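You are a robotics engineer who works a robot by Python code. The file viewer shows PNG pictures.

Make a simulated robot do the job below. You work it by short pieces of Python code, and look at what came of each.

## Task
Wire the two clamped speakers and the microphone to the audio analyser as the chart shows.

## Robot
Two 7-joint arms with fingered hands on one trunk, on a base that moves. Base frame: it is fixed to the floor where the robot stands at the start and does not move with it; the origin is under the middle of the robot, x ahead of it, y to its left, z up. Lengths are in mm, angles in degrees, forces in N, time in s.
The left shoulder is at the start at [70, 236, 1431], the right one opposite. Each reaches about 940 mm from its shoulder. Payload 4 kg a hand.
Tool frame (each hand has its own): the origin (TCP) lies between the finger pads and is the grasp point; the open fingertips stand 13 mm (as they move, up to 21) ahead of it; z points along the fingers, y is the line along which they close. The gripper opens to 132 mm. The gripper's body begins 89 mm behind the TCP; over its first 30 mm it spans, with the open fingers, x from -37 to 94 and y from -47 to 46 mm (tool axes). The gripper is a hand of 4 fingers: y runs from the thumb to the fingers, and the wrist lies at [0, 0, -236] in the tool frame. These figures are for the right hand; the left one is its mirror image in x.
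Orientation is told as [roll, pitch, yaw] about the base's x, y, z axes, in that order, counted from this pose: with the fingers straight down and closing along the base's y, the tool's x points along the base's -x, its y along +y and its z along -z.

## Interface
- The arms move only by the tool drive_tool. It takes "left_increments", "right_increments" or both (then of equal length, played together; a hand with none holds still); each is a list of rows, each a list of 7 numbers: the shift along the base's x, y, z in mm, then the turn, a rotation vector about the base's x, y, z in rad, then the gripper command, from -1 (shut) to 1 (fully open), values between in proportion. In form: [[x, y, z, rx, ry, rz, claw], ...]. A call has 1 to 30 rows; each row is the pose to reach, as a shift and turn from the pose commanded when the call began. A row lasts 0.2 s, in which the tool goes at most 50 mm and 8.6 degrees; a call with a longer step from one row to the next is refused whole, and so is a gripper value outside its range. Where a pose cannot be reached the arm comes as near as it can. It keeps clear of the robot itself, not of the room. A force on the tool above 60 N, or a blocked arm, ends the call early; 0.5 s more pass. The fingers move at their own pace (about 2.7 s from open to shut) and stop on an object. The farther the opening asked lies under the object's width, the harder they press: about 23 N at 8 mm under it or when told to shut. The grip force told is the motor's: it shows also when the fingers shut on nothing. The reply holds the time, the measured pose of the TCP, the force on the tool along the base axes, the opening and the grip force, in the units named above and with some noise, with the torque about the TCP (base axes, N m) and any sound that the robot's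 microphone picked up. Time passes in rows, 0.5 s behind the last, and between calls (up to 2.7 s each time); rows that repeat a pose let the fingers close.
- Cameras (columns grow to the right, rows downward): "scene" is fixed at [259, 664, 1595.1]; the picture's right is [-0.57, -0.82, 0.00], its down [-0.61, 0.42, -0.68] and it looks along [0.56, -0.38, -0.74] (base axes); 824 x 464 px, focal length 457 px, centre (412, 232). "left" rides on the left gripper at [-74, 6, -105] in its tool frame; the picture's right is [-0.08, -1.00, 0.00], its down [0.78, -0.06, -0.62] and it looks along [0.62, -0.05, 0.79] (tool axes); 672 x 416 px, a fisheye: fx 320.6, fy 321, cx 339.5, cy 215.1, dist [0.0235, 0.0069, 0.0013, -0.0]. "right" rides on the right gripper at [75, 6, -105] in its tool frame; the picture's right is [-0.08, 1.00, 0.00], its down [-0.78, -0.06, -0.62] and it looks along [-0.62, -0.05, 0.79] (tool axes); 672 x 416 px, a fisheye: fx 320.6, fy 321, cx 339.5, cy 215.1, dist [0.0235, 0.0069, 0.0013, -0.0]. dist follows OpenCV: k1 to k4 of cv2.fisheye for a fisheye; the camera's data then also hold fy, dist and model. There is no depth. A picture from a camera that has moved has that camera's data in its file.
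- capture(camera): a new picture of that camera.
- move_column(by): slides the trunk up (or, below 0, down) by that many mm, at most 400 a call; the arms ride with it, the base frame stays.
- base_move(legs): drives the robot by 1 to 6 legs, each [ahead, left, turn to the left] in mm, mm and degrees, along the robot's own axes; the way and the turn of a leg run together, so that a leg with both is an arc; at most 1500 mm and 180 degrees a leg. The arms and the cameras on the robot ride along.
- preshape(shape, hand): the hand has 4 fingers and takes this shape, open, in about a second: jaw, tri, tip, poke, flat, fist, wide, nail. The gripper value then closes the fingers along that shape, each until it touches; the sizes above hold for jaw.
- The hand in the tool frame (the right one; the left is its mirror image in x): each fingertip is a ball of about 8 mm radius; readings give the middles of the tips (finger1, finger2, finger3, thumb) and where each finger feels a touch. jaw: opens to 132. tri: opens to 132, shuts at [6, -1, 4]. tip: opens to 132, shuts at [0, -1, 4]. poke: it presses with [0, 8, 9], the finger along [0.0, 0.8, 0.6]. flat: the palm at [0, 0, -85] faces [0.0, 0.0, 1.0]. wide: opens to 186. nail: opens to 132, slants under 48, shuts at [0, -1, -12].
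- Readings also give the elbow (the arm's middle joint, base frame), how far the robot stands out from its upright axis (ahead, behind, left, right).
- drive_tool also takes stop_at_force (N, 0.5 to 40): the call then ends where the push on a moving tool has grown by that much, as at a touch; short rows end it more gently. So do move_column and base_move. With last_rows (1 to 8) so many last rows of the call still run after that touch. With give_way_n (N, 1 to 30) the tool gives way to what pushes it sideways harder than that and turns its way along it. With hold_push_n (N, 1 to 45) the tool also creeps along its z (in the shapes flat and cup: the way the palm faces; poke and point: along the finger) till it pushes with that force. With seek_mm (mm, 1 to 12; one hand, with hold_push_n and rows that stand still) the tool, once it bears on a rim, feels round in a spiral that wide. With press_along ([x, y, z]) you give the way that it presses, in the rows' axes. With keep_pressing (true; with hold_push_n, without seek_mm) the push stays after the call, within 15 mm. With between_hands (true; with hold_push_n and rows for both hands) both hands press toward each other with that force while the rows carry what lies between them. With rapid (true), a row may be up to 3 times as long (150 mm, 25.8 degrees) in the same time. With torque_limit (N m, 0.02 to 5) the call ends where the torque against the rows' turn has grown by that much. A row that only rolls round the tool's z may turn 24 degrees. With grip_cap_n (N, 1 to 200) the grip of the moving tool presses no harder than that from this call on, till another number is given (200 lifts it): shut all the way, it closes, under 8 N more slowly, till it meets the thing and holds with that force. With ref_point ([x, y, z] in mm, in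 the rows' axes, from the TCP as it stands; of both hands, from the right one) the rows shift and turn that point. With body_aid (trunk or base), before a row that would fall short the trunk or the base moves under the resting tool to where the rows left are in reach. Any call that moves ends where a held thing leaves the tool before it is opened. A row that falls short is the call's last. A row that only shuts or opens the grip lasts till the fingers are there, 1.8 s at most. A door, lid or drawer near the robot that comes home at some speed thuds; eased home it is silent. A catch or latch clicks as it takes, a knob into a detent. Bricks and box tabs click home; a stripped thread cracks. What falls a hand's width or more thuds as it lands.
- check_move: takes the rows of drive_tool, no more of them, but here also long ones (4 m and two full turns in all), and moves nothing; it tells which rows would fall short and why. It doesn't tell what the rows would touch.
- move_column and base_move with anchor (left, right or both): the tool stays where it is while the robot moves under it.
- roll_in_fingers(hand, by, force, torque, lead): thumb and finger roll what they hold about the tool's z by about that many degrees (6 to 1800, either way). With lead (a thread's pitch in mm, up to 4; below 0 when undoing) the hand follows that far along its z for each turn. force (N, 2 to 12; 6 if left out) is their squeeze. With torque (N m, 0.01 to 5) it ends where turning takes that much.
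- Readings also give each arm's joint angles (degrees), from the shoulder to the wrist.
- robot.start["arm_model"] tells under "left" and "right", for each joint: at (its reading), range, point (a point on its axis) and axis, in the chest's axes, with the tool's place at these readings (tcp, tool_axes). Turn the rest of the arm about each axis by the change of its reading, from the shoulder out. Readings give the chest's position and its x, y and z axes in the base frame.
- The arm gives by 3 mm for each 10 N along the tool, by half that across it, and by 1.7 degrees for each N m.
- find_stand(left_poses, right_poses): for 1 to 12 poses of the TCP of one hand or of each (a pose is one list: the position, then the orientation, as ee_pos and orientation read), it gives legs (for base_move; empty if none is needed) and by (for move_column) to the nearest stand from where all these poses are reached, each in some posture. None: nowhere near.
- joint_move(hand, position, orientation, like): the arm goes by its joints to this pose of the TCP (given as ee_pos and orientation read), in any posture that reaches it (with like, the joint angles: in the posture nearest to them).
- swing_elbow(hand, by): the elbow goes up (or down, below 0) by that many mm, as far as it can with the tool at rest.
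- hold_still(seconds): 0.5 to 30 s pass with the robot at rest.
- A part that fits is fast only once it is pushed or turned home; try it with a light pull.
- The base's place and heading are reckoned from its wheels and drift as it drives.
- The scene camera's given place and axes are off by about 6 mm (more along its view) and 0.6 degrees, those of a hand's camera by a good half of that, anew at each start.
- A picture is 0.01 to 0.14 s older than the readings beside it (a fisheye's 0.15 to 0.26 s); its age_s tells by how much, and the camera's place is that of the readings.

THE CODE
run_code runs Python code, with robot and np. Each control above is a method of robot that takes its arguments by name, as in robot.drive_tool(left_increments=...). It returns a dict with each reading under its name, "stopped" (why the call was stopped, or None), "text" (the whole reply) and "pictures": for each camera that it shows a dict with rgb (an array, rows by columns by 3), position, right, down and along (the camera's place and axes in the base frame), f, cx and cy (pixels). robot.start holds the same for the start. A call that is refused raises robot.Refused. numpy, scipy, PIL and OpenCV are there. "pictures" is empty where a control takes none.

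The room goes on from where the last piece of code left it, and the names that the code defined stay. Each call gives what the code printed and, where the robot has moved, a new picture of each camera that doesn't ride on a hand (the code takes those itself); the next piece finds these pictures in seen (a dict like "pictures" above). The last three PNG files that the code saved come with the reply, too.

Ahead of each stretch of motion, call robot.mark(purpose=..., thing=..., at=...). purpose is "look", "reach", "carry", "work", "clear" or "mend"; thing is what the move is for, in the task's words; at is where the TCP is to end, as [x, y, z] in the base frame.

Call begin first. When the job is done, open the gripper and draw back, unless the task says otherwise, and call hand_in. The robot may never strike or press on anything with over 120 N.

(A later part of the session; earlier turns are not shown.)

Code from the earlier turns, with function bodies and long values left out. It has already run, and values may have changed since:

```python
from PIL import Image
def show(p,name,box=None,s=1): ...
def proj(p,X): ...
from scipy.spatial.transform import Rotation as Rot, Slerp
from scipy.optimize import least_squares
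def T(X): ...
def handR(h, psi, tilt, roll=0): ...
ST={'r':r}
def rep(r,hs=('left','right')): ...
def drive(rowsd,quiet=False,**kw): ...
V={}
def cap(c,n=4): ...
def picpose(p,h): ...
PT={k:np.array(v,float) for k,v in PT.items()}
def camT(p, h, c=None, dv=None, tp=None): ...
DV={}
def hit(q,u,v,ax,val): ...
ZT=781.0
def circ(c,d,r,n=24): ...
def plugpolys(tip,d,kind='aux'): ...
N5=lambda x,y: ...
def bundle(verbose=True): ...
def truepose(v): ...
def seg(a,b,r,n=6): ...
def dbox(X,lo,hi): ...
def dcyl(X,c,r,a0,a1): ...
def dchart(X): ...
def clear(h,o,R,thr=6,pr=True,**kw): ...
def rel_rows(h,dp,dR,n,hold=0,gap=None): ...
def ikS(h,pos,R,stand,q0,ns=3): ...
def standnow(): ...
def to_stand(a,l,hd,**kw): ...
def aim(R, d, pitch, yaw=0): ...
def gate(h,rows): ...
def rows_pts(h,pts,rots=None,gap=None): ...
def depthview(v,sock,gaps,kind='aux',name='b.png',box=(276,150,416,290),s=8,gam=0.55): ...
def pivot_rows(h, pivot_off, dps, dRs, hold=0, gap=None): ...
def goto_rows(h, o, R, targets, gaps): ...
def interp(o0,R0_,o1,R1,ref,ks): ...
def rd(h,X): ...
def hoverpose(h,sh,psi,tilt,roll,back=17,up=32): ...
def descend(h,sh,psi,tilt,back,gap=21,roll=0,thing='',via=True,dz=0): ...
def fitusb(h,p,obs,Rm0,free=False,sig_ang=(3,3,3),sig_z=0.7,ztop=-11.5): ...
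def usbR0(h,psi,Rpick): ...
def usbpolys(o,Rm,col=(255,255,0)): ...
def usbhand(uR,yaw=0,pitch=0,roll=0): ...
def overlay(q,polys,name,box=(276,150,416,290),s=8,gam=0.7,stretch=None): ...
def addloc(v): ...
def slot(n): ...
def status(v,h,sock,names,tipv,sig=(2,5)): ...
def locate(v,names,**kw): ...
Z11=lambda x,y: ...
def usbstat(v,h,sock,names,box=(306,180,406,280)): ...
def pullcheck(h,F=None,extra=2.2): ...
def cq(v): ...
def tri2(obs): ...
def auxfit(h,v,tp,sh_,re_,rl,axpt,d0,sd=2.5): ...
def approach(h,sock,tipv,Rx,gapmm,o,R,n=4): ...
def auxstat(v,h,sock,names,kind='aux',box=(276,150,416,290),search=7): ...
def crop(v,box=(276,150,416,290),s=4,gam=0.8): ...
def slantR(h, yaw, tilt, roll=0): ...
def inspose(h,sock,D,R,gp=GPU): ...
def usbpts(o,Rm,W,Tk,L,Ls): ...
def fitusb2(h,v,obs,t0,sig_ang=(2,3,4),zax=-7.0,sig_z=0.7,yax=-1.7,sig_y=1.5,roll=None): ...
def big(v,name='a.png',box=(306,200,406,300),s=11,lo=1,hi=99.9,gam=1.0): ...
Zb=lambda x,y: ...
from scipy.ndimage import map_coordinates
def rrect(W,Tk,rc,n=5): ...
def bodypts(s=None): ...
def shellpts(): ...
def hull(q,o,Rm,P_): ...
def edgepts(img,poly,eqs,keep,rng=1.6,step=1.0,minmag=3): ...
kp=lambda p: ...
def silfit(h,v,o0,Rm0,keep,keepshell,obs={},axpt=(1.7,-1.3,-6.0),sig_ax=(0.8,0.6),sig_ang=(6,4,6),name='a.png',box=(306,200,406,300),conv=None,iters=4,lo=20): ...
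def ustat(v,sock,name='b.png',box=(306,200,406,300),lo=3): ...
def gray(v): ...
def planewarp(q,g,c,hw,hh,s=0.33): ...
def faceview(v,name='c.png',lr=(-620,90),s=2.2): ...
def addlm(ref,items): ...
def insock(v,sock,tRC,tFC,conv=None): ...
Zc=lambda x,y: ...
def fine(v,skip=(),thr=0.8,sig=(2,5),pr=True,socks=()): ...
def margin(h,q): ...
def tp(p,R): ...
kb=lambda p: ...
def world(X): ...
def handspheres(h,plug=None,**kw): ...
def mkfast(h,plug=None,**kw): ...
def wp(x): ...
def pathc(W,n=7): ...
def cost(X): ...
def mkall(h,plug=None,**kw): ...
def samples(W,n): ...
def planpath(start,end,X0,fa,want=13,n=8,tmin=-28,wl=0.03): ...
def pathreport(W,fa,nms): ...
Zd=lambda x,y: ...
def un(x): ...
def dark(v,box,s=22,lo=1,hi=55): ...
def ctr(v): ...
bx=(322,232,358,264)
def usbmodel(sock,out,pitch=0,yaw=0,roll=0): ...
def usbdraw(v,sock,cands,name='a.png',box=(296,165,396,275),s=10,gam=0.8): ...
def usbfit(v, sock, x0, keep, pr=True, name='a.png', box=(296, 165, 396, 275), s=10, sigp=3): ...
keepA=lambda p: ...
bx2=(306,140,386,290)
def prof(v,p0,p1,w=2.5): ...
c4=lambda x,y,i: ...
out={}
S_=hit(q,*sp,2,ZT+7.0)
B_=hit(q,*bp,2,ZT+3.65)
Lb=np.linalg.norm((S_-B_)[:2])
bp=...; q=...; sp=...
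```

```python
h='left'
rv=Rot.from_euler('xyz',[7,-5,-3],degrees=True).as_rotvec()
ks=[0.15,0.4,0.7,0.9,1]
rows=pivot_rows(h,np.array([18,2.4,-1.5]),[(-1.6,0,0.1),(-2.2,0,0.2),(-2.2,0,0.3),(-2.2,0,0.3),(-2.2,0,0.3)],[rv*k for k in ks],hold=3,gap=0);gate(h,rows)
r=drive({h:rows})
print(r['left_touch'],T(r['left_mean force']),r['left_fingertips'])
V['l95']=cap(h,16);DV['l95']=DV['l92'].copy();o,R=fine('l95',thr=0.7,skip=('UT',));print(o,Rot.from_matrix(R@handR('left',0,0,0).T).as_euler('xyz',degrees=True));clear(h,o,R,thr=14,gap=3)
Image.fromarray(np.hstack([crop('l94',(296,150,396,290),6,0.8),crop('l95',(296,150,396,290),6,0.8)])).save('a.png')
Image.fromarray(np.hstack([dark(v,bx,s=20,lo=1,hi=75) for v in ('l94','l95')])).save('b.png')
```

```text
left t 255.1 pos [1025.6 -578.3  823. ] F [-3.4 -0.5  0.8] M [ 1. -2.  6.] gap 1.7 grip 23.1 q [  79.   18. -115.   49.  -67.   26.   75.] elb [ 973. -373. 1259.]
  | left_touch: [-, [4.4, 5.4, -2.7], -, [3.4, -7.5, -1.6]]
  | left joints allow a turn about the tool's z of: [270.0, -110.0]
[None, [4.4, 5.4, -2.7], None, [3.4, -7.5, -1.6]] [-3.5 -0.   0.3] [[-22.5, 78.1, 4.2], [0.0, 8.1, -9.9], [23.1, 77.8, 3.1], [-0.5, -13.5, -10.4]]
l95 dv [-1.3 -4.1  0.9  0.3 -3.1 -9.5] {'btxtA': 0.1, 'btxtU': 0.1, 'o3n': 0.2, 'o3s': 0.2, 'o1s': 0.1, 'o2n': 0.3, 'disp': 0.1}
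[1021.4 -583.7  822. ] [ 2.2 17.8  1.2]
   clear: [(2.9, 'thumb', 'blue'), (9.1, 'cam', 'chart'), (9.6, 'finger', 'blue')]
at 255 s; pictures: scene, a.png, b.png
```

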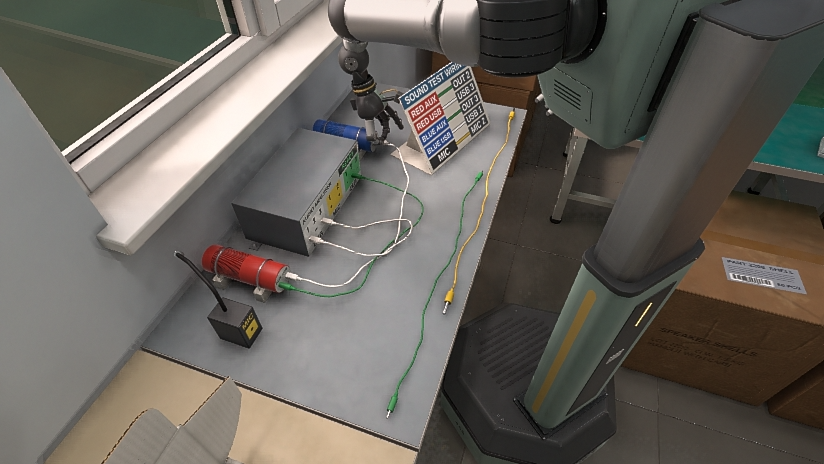

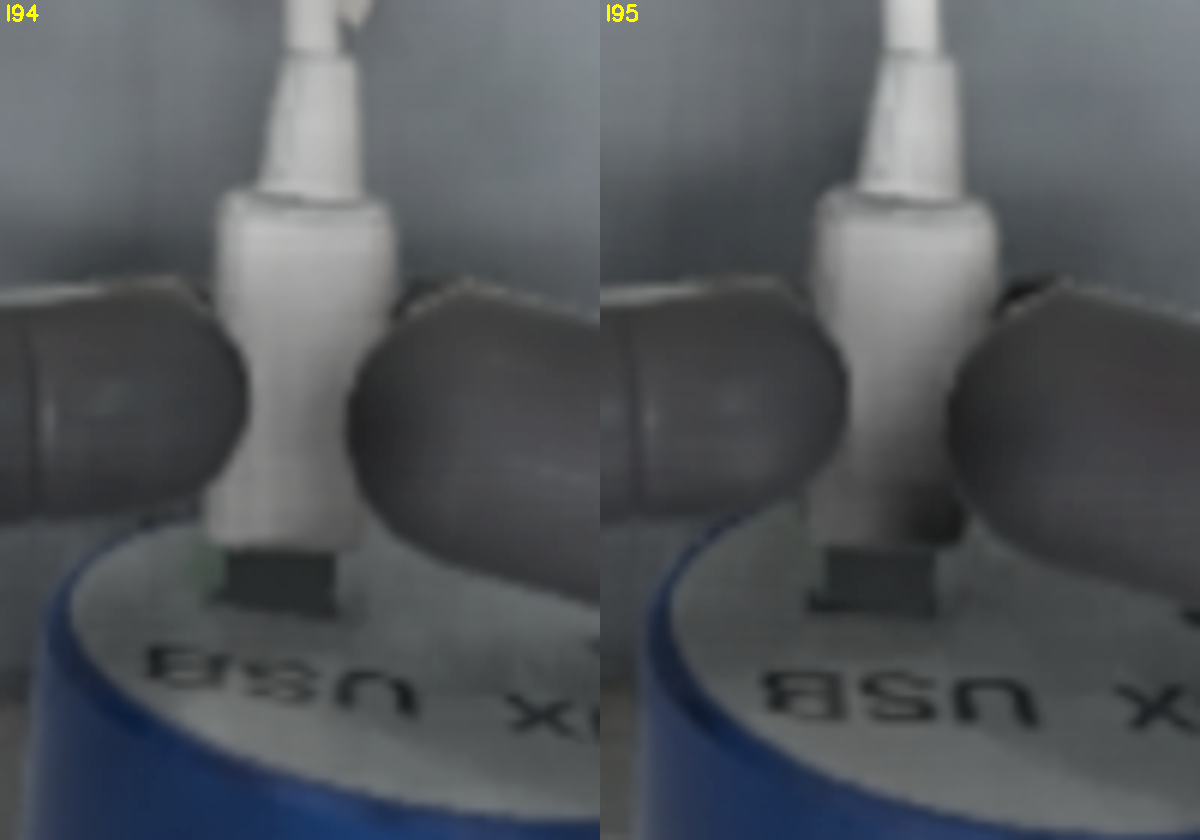

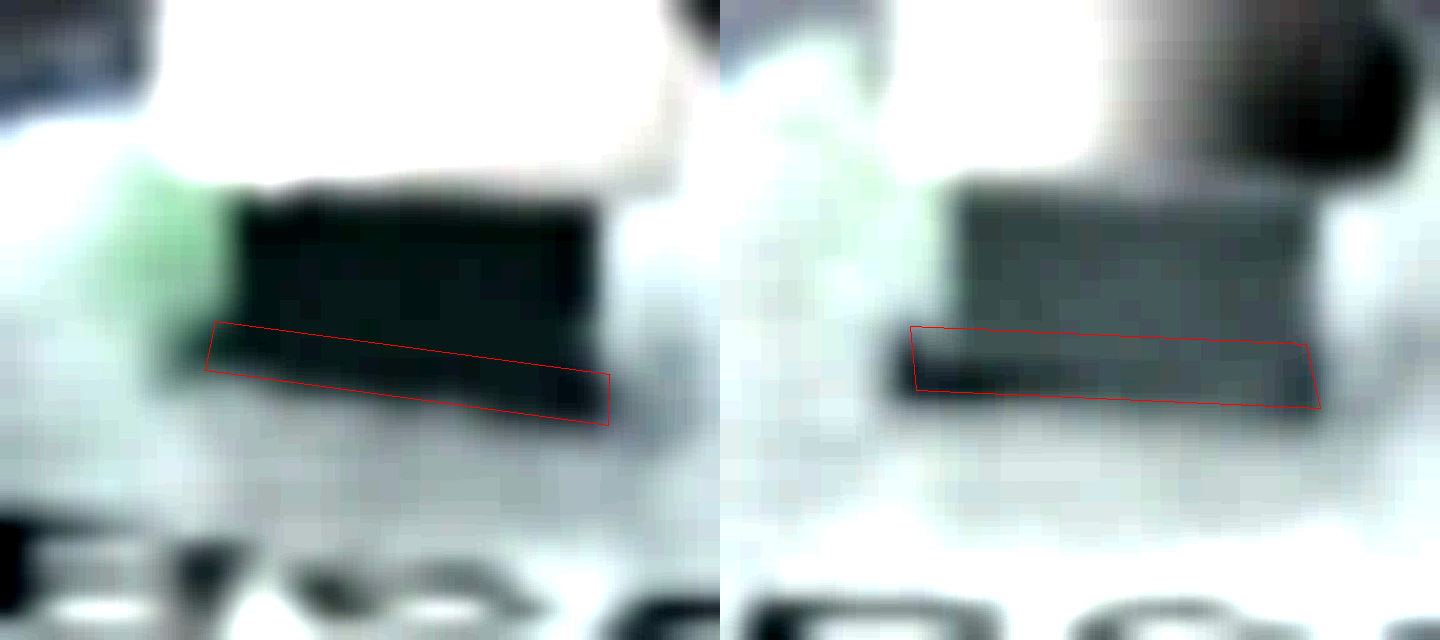

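```python
Image.fromarray(crop('l95',(330,170,530,340),7,0.6)).save('a.png')
o,R=truepose('l95');q=camT(V['l95'],'left',dv=DV['l95'])
sp=handspheres('left',gap=3)['thumb']
for c,r_ in sp:
    X=o+R@c;print(np.round(c),r_,np.round(X,1),round(float(world(X[None])['blue'][0]-r_),1),np.round(proj(q,X)))
sc=cap('scene',8);show(sc,'b.png',(340,90,420,170),12)
```

```text
[  0. -10. -13.] 9.6 [1025.3 -573.7  834.8] 8.7 [370. 222.]
[  0. -14. -14.] 9.6 [1025.6 -569.7  836.3] 8.4 [380. 225.]
[  0. -18. -16.] 9.6 [1026.  -565.8  837.7] 8.0 [390. 228.]
[  0. -22. -17.] 9.6 [1026.4 -561.8  839.2] 7.6 [401. 231.]
[  0. -26. -19.] 9.6 [1026.8 -557.9  840.7] 7.2 [411. 233.]
[  0. -30. -20.] 9.6 [1027.2 -553.9  842.2] 6.8 [422. 236.]
[  0. -30. -20.] 11.5 [1027.2 -553.9  842.2] 4.9 [422. 236.]
[  0. -33. -25.] 11.5 [1028.8 -551.5  847.4] 3.3 [431. 246.]
[  0. -36. -31.] 11.5 [1030.5 -549.1  852.7] 2.9 [440. 256.]
[  0. -38. -36.] 11.5 [1032.1 -546.6  857.9] 4.9 [451. 267.]
[  0. -41. -42.] 11.5 [1033.7 -544.2  863.1] 8.4 [461. 279.]
[  0. -44. -47.] 11.5 [1035.3 -541.8  868.4] 13.0 [472. 291.]
[  0. -44. -47.] 12 [1035.3 -541.8  868.4] 12.5 [472. 291.]
[  0. -41. -56.] 12 [1038.  -544.2  876.5] 17.6 [473. 311.]
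[  0. -39. -64.] 12 [1040.6 -546.5  884.6] 23.7 [474. 334.]
[  0. -37. -73.] 12 [1043.3 -548.9  892.7] 30.6 [475. 360.]
[  0. -35. -81.] 12 [1045.9 -551.3  900.8] 37.8 [476. 388.]
[  0. -33. -90.] 12 [1048.6 -553.7  908.9] 45.3 [475. 418.]
at 255 s; pictures: a.png, b.png
```

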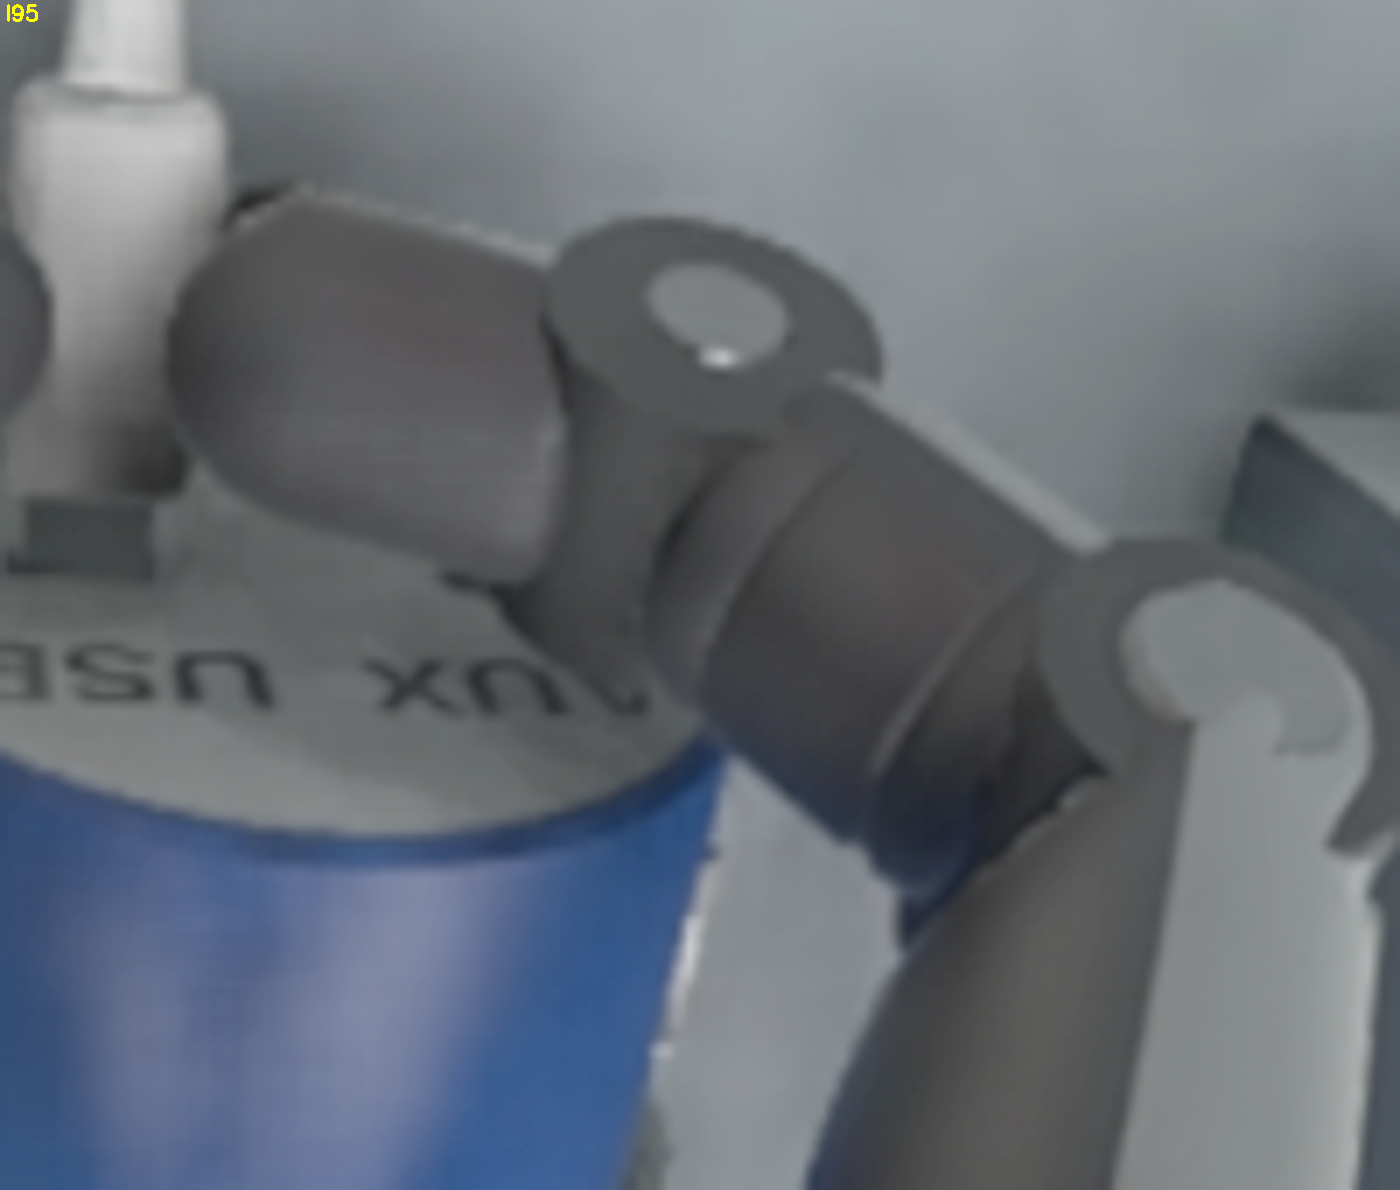

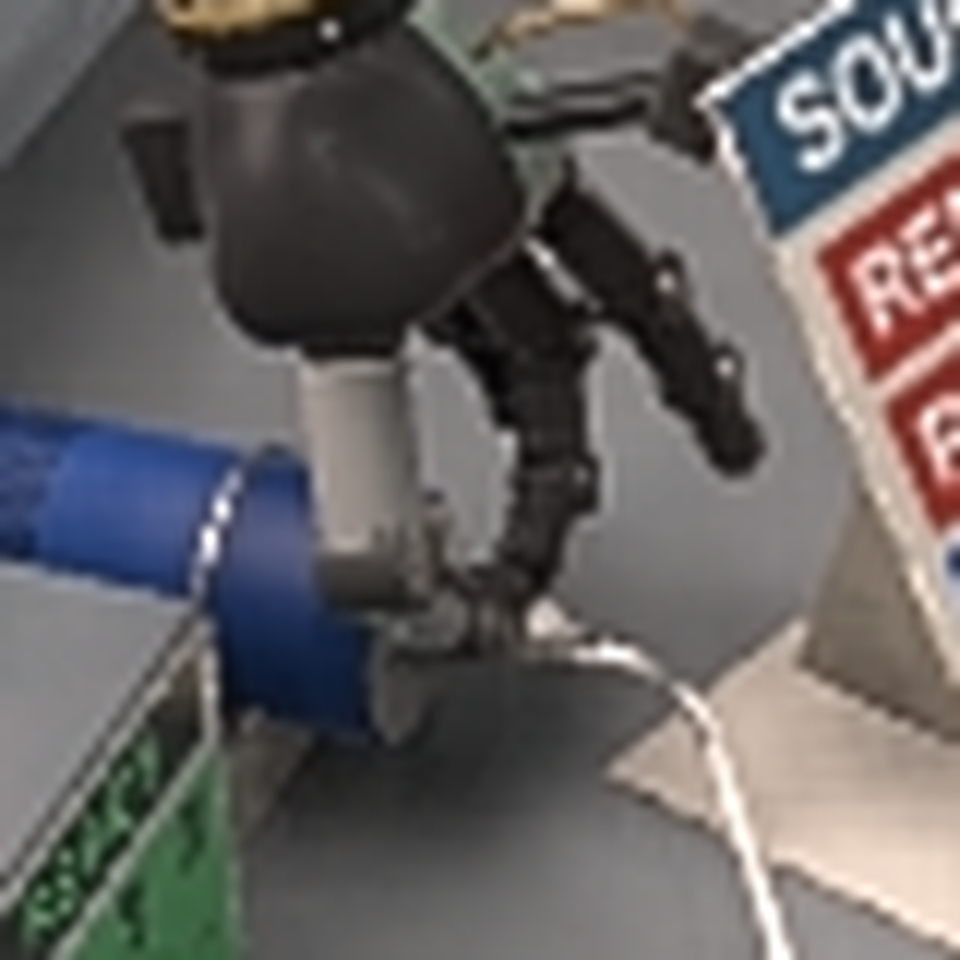

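```python
h='left'
r=drive({h:rows_pts(h,[(0.7,-0.3,0.1),(1.5,-0.4,0.2),(2.3,-0.4,0.3)]+[(3.0,-0.4,0.3)]*4,gap=0)})
print(r['left_touch'],T(r['left_mean force']),r['left_fingertips'])
V['l96']=cap(h,16);DV['l96']=DV['l95'].copy();o,R=fine('l96',thr=0.7,skip=('UT',));print(o,Rot.from_matrix(R@handR('left',0,0,0).T).as_euler('xyz',degrees=True));clear(h,o,R,thr=14,gap=3)
Image.fromarray(np.hstack([crop('l95',(296,150,396,290),6,0.8),crop('l96',(296,150,396,290),6,0.8)])).save('a.png')
Image.fromarray(np.hstack([dark(v,bx,s=20,lo=1,hi=75) for v in ('l95','l96')])).save('b.png')
```

```text
left t 256.6 pos [1026.1 -578.3  823. ] F [-7.4 -0.4  0.1] M [4. 1. 5.] gap 1.7 grip 22.8 q [  79.   18. -116.   49.  -68.   27.   75.] elb [ 972. -374. 1256.]
  | left_touch: [-, [5.0, 5.3, -2.5], -, [2.6, -7.6, -1.8]]
  | left joints allow a turn about the tool's z of: [270.0, -110.0]
[None, [5.0, 5.3, -2.5], None, [2.6, -7.6, -1.8]] [-7.  -0.1  0.4] [[-22.5, 78.1, 4.2], [0.0, 8.1, -9.9], [23.1, 77.8, 3.1], [-0.5, -13.5, -10.4]]
l96 dv [ -0.9  -4.2   0.   -2.3  -0.8 -10.1] {'btxtU': 0.0, 'o3n': 0.2, 'o3s': 0.2, 'o1s': 0.2, 'o2n': 0.3, 'disp': 0.1}
[1021.8 -583.7  822.2] [ 2.2 17.9  1.2]
   clear: [(2.5, 'thumb', 'blue'), (9.2, 'finger', 'blue'), (9.5, 'cam', 'chart')]
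at 257 s; pictures: scene, a.png, b.png
```

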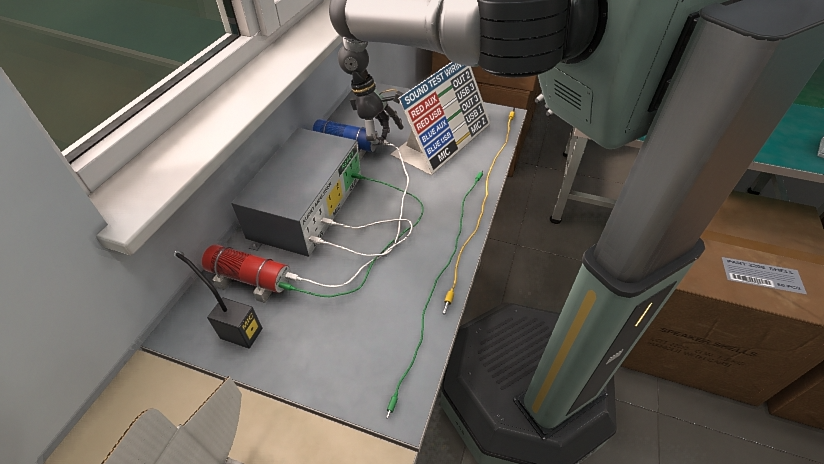

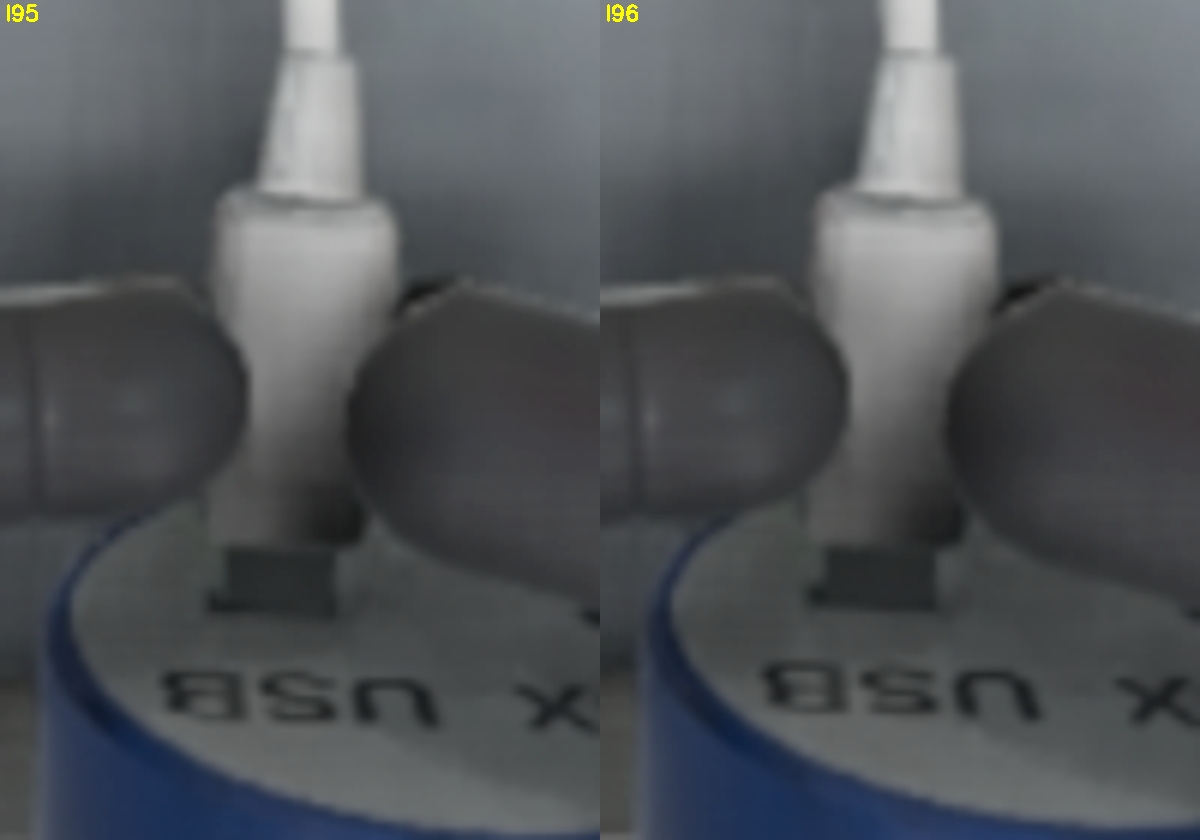

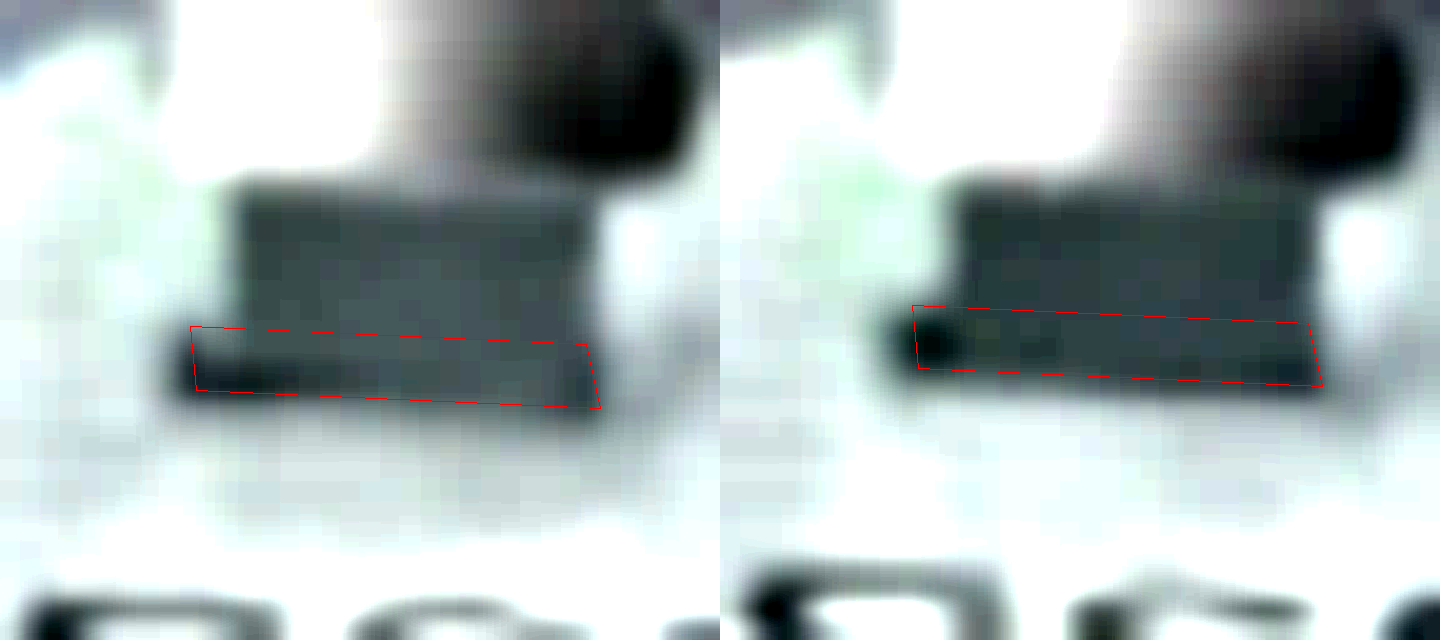

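```python
h='left'
r=drive({h:rows_pts(h,[(0.7,-0.1,0.05),(1.4,-0.2,0.1),(2.0,-0.2,0.15)]+[(2.6,-0.2,0.2)]*4,gap=0)})
print(r['left_touch'],T(r['left_mean force']),r['left_fingertips'])
V['l97']=cap(h,16);DV['l97']=DV['l96'].copy();o,R=fine('l97',thr=0.7,skip=('UT',));print(o,Rot.from_matrix(R@handR('left',0,0,0).T).as_euler('xyz',degrees=True));clear(h,o,R,thr=14,gap=3)
Image.fromarray(np.hstack([crop('l96',(296,150,396,290),6,0.8),crop('l97',(296,150,396,290),6,0.8)])).save('a.png')
Image.fromarray(np.hstack([dark(v,bx,s=20,lo=1,hi=75) for v in ('l96','l97')])).save('b.png')
```

```text
left t 258.1 pos [1030.8 -580.5  823.7] F [-4.1  1.7  0.6] M [-1. -6.  0.] gap 1.2 grip 23.0 q [  79.   17. -116.   47.  -68.   28.   74.] elb [ 968. -377. 1255.]
  | left_touch: [-, [1.7, 5.1, -1.9], -, [2.8, -7.9, -2.8]]
  | left joints allow a turn about the tool's z of: [270.0, -110.0]
[None, [1.7, 5.1, -1.9], None, [2.8, -7.9, -2.8]] [-4.6  1.6  0.8] [[-22.5, 78.1, 4.2], [0.0, 8.1, -9.9], [23.1, 77.8, 3.1], [-0.1, -13.1, -11.9]]
Traceback (most recent call last):
  File "code171", line 5, in <module>
    V['l97']=cap(h,16);DV['l97']=DV['l96'].copy();o,R=fine('l97',thr=0.7,skip=('UT',));print(o,Rot.from_matrix(R@handR('left',0,0,0).T).as_euler('xyz',degrees=True));clear(h,o,R,thr=14,gap=3)
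                                                      ~~~~^^^^^^^^^^^^^^^^^^^^^^^^^^^^
  File "code121", line 22, in fine
    s=least_squares(f,dv,loss='soft_l1');dv=s.x
  File "code121", line 21, in f
    return np.r_[np.concatenate([(proj(q,c)-uv)/0.2 for _,c,uv,_ in obs]),(x[:3]-OFF[h][:3])/sig[0],(x[3:]-OFF[h][3:])/sig[1]]
                 ~~~~~~~~~~~~~~^^^^^^^^^^^^^^^^^^^^^^^^^^^^^^^^^^^^^^^^^^
ValueError: need at least one array to concatenate
at 258 s; pictures: scene
```

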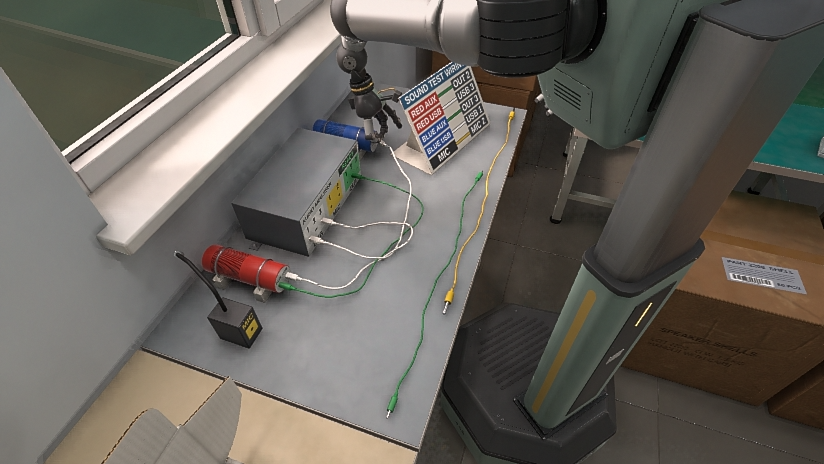

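```python
print(ST['r']['text'][-400:])
Image.fromarray(np.hstack([crop('l96',(296,130,396,290),6,0.8),crop('l97',(296,130,396,290),6,0.8)])).save('a.png')
Image.fromarray(V['l97']['rgb']).resize((1344,832),Image.BICUBIC).save('b.png')
```

```text
74.0, -40.9, 137.7, -58.7, -44.8, 28.1]
right_elbow: [674.1, -586.4, 1228.2]
left joints allow a turn about the tool's z of: [270.0, -110.0]
trunk travel left (down, up): [-813.0, 127.0]
robot x, y, heading: [587.0, -22.0, -3.4]
stands out: [698.0, 288.0, 393.0, 642.0]
chest position: [589.9, -19.4, 1333.3]
chest axes: [[0.9983, -0.0588, -0.0026], [0.0588, 0.9983, 0.0011], [0.0025, -0.0012, 1.0]]
at 258 s; pictures: a.png, b.png
```

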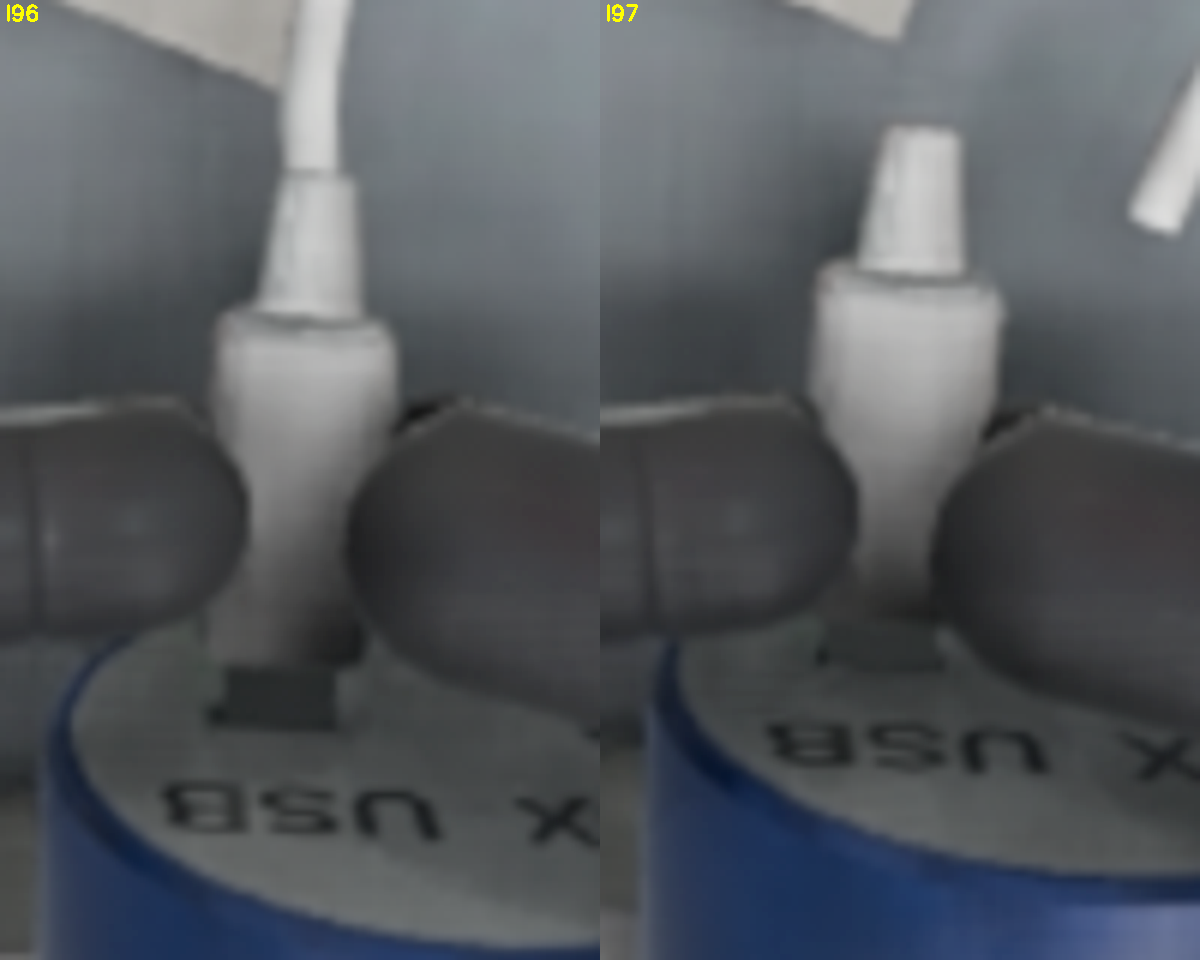

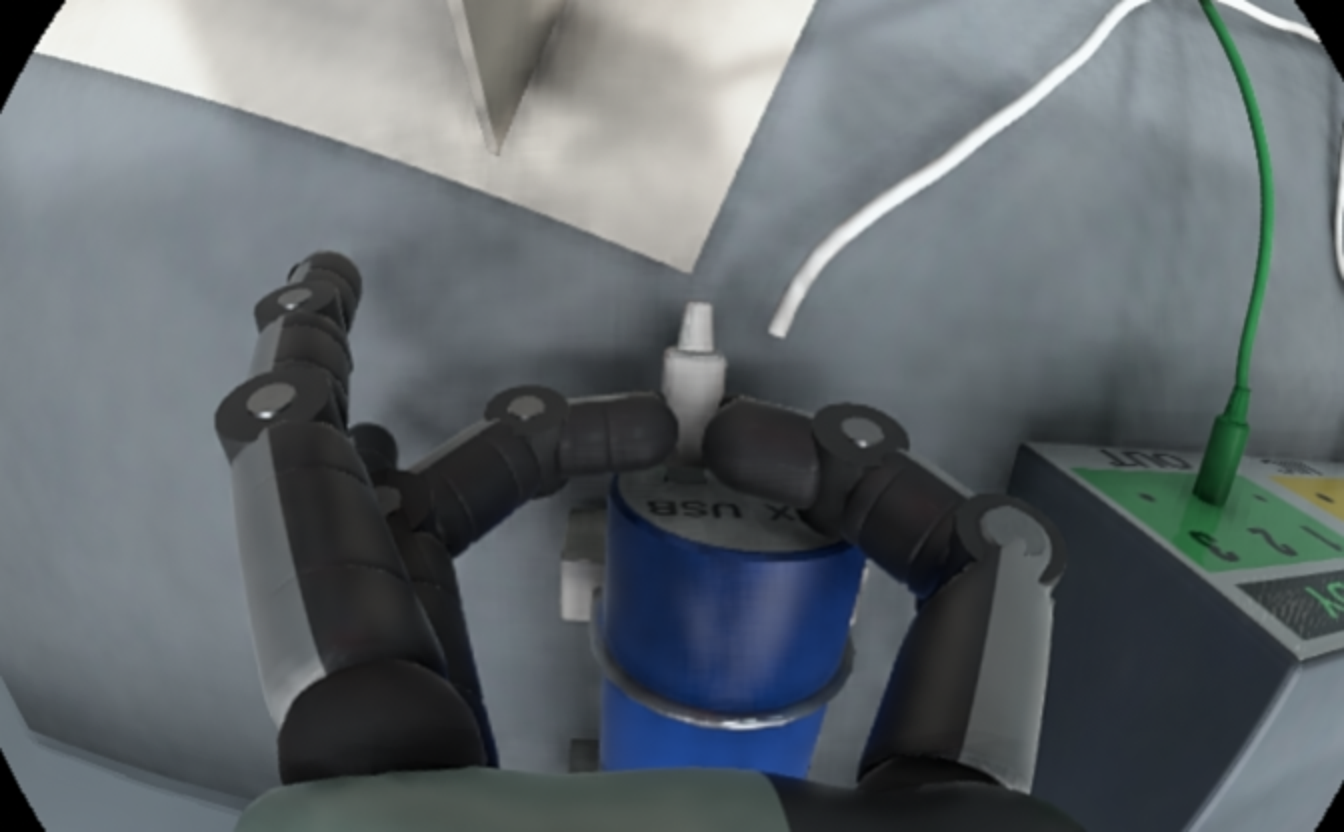

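```python
r=robot.capture(camera='left');print({k:v for k,v in r['pictures']['left'].items() if k!='rgb'})
V['l98']=cap('left',8)
Image.fromarray(V['l98']['rgb']).resize((1344,832),Image.BICUBIC).save('b.png')
sc=cap('scene',8);show(sc,'a.png',(340,100,430,190),11)
```

```text
{'position': array([1149.8,  109.5,  946.1]), 'right': array([-0.7,  0.7,  0.1]), 'down': array([0.7, 0.6, 0.3]), 'along': array([ 0.2,  0.3, -0.9]), 'f': 320.6, 'cx': 339.5, 'cy': 215.1, 'fy': 321.0, 'dist': array([ 0.,  0.,  0., -0.]), 'model': 'fisheye', 'age_s': 0.232}
at 258 s; pictures: b.png, a.png
```

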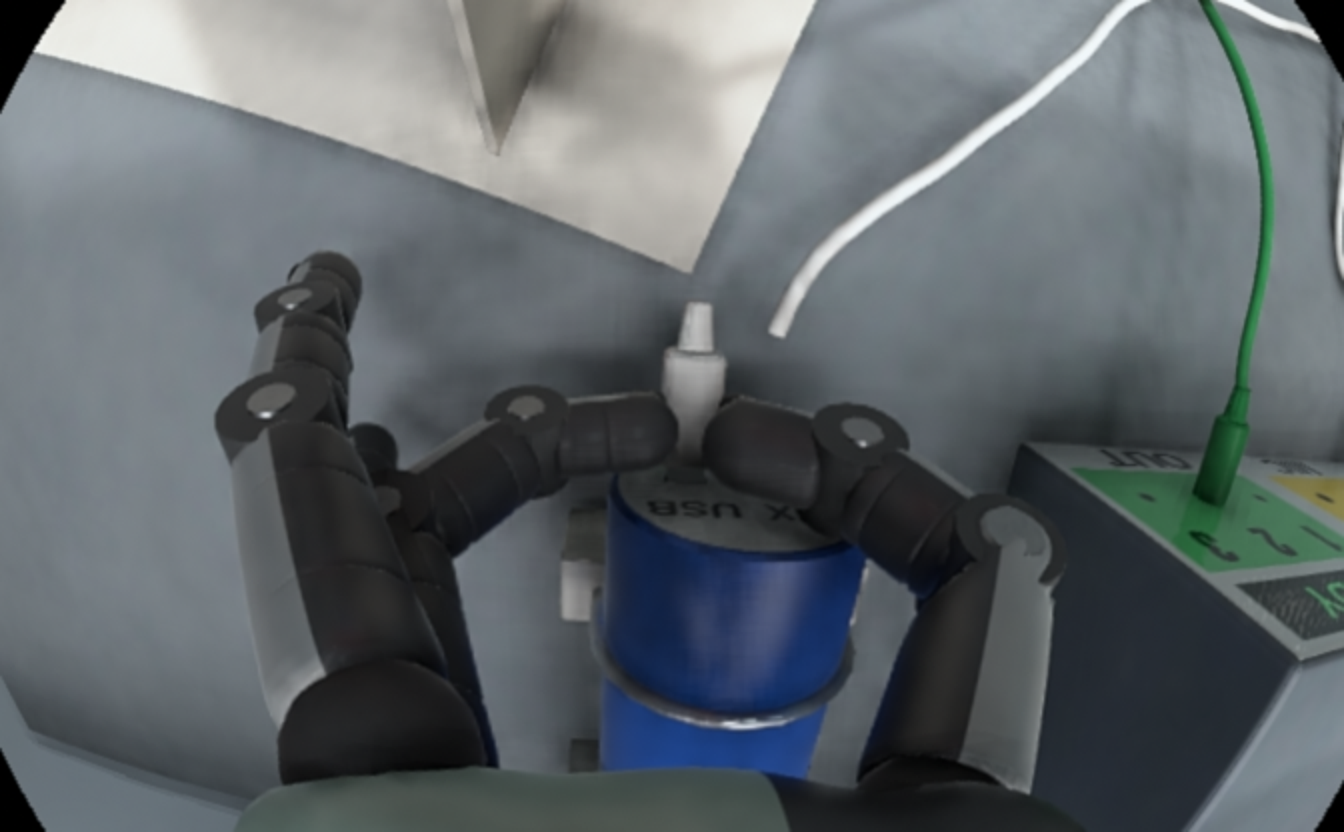

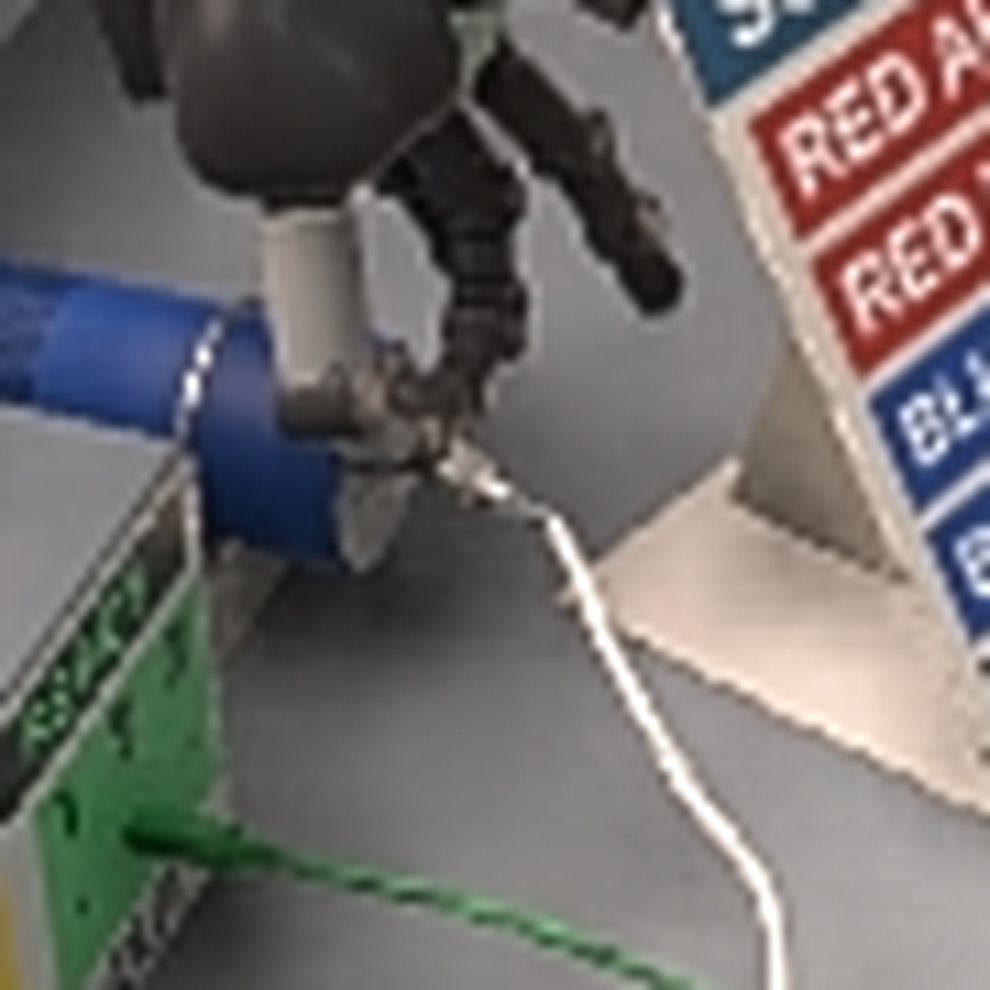

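```python
r=robot.hold_still(seconds=0.6);ST['r']=r;rep(r,['left']);print(r['left_touch'])
V['l99']=cap('left',10)
Image.fromarray(V['l99']['rgb']).resize((1344,832),Image.BICUBIC).save('b.png')
sc=cap('scene',8);show(sc,'a.png',(340,100,430,190),11)
```

```text
left t 259.1 pos [1031.6 -581.3  822.7] F [-3.1  1.4  2.3] M [  3. -12.   9.] gap 0.1 grip 23.5 q [  79.   17. -116.   47.  -68.   28.   74.] elb [ 968. -377. 1255.]
  | left_touch: [-, -, -, [9.7, -32.7, -27.6]]
[None, None, None, [9.7, -32.7, -27.6]]
at 259 s; pictures: scene, b.png, a.png
```

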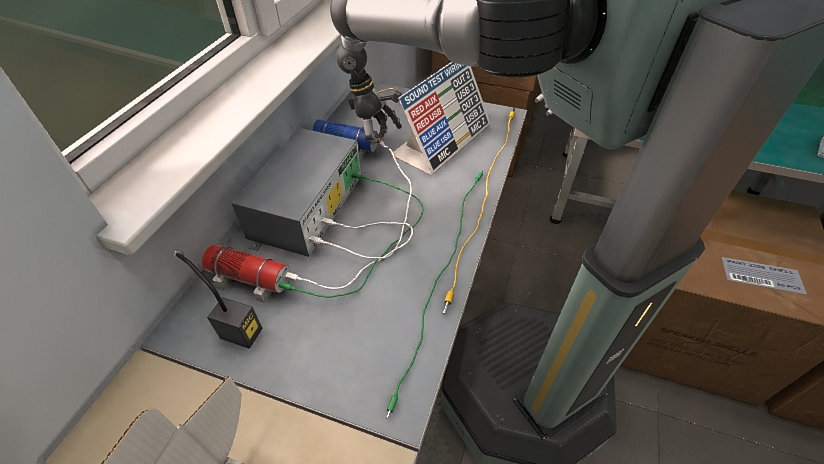

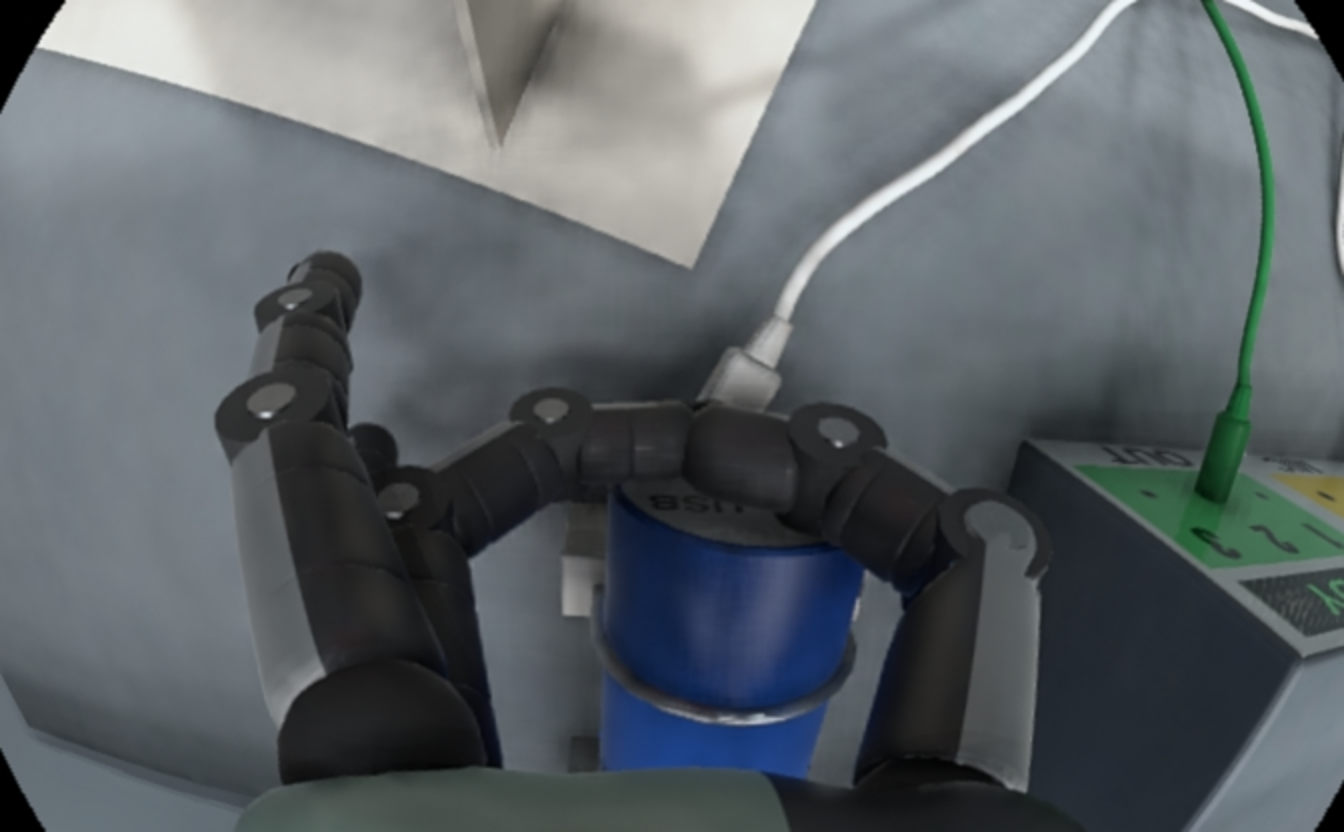

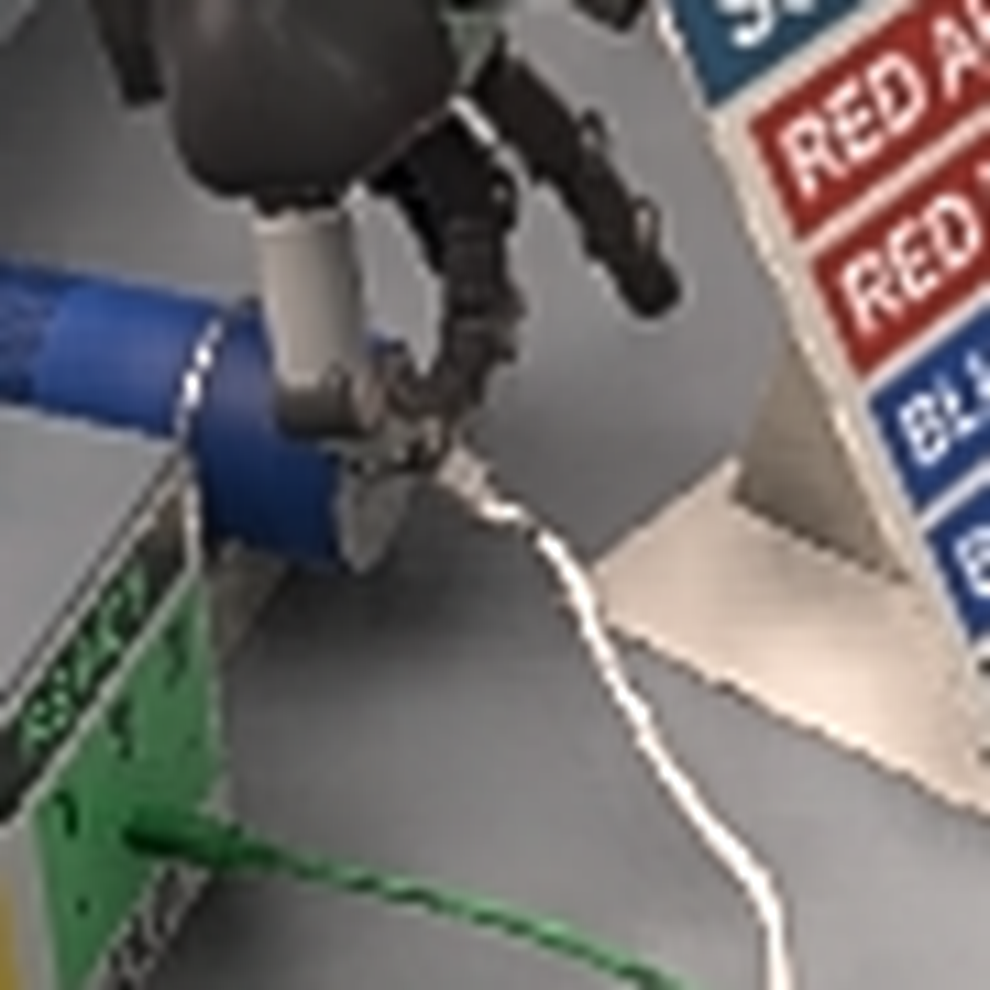

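```python
v='l99';best=None
for d0 in [(-1,-4,0),(-3,-4,0),(-1,-2,0),(-3,-2,0),(1,-2,0),(-1,-2,2),(-2,-3,-2)]:
    DV[v]=np.r_[d0,-1,-2,-10.]
    try:
        o,R=fine(v,thr=0.7,skip=('UT',));print(o,Rot.from_matrix(R@handR('left',0,0,0).T).as_euler('xyz',degrees=True))
    except Exception as e: print(d0,'fail')
big(v,'a.png',box=(326,140,426,240),s=11,lo=1,gam=0.8)
```

```text
l99 dv [-1.  -4.5 -0.5  0.5 -2.8 -8.9] {'o3n': 0.5, 'o3s': 0.1, 'o1s': 0.1, 'o2n': 0.1, 'disp': 0.2}
[1027.7 -584.3  823.1] [ 2.3 17.6  1.5]
(-3, -4, 0) fail
l99 dv [-1.  -4.5 -0.5  0.6 -2.8 -8.9] {'o3n': 0.5, 'o3s': 0.1, 'o1s': 0.1, 'o2n': 0.1, 'disp': 0.2}
[1027.7 -584.3  823.1] [ 2.3 17.6  1.5]
(-3, -2, 0) fail
(1, -2, 0) fail
l99 dv [-1.  -4.5 -0.5  0.5 -2.8 -8.9] {'o3n': 0.5, 'o3s': 0.1, 'o1s': 0.1, 'o2n': 0.1, 'disp': 0.2}
[1027.7 -584.3  823.1] [ 2.3 17.6  1.5]
(-2, -3, -2) fail
at 259 s; pictures: a.png
```

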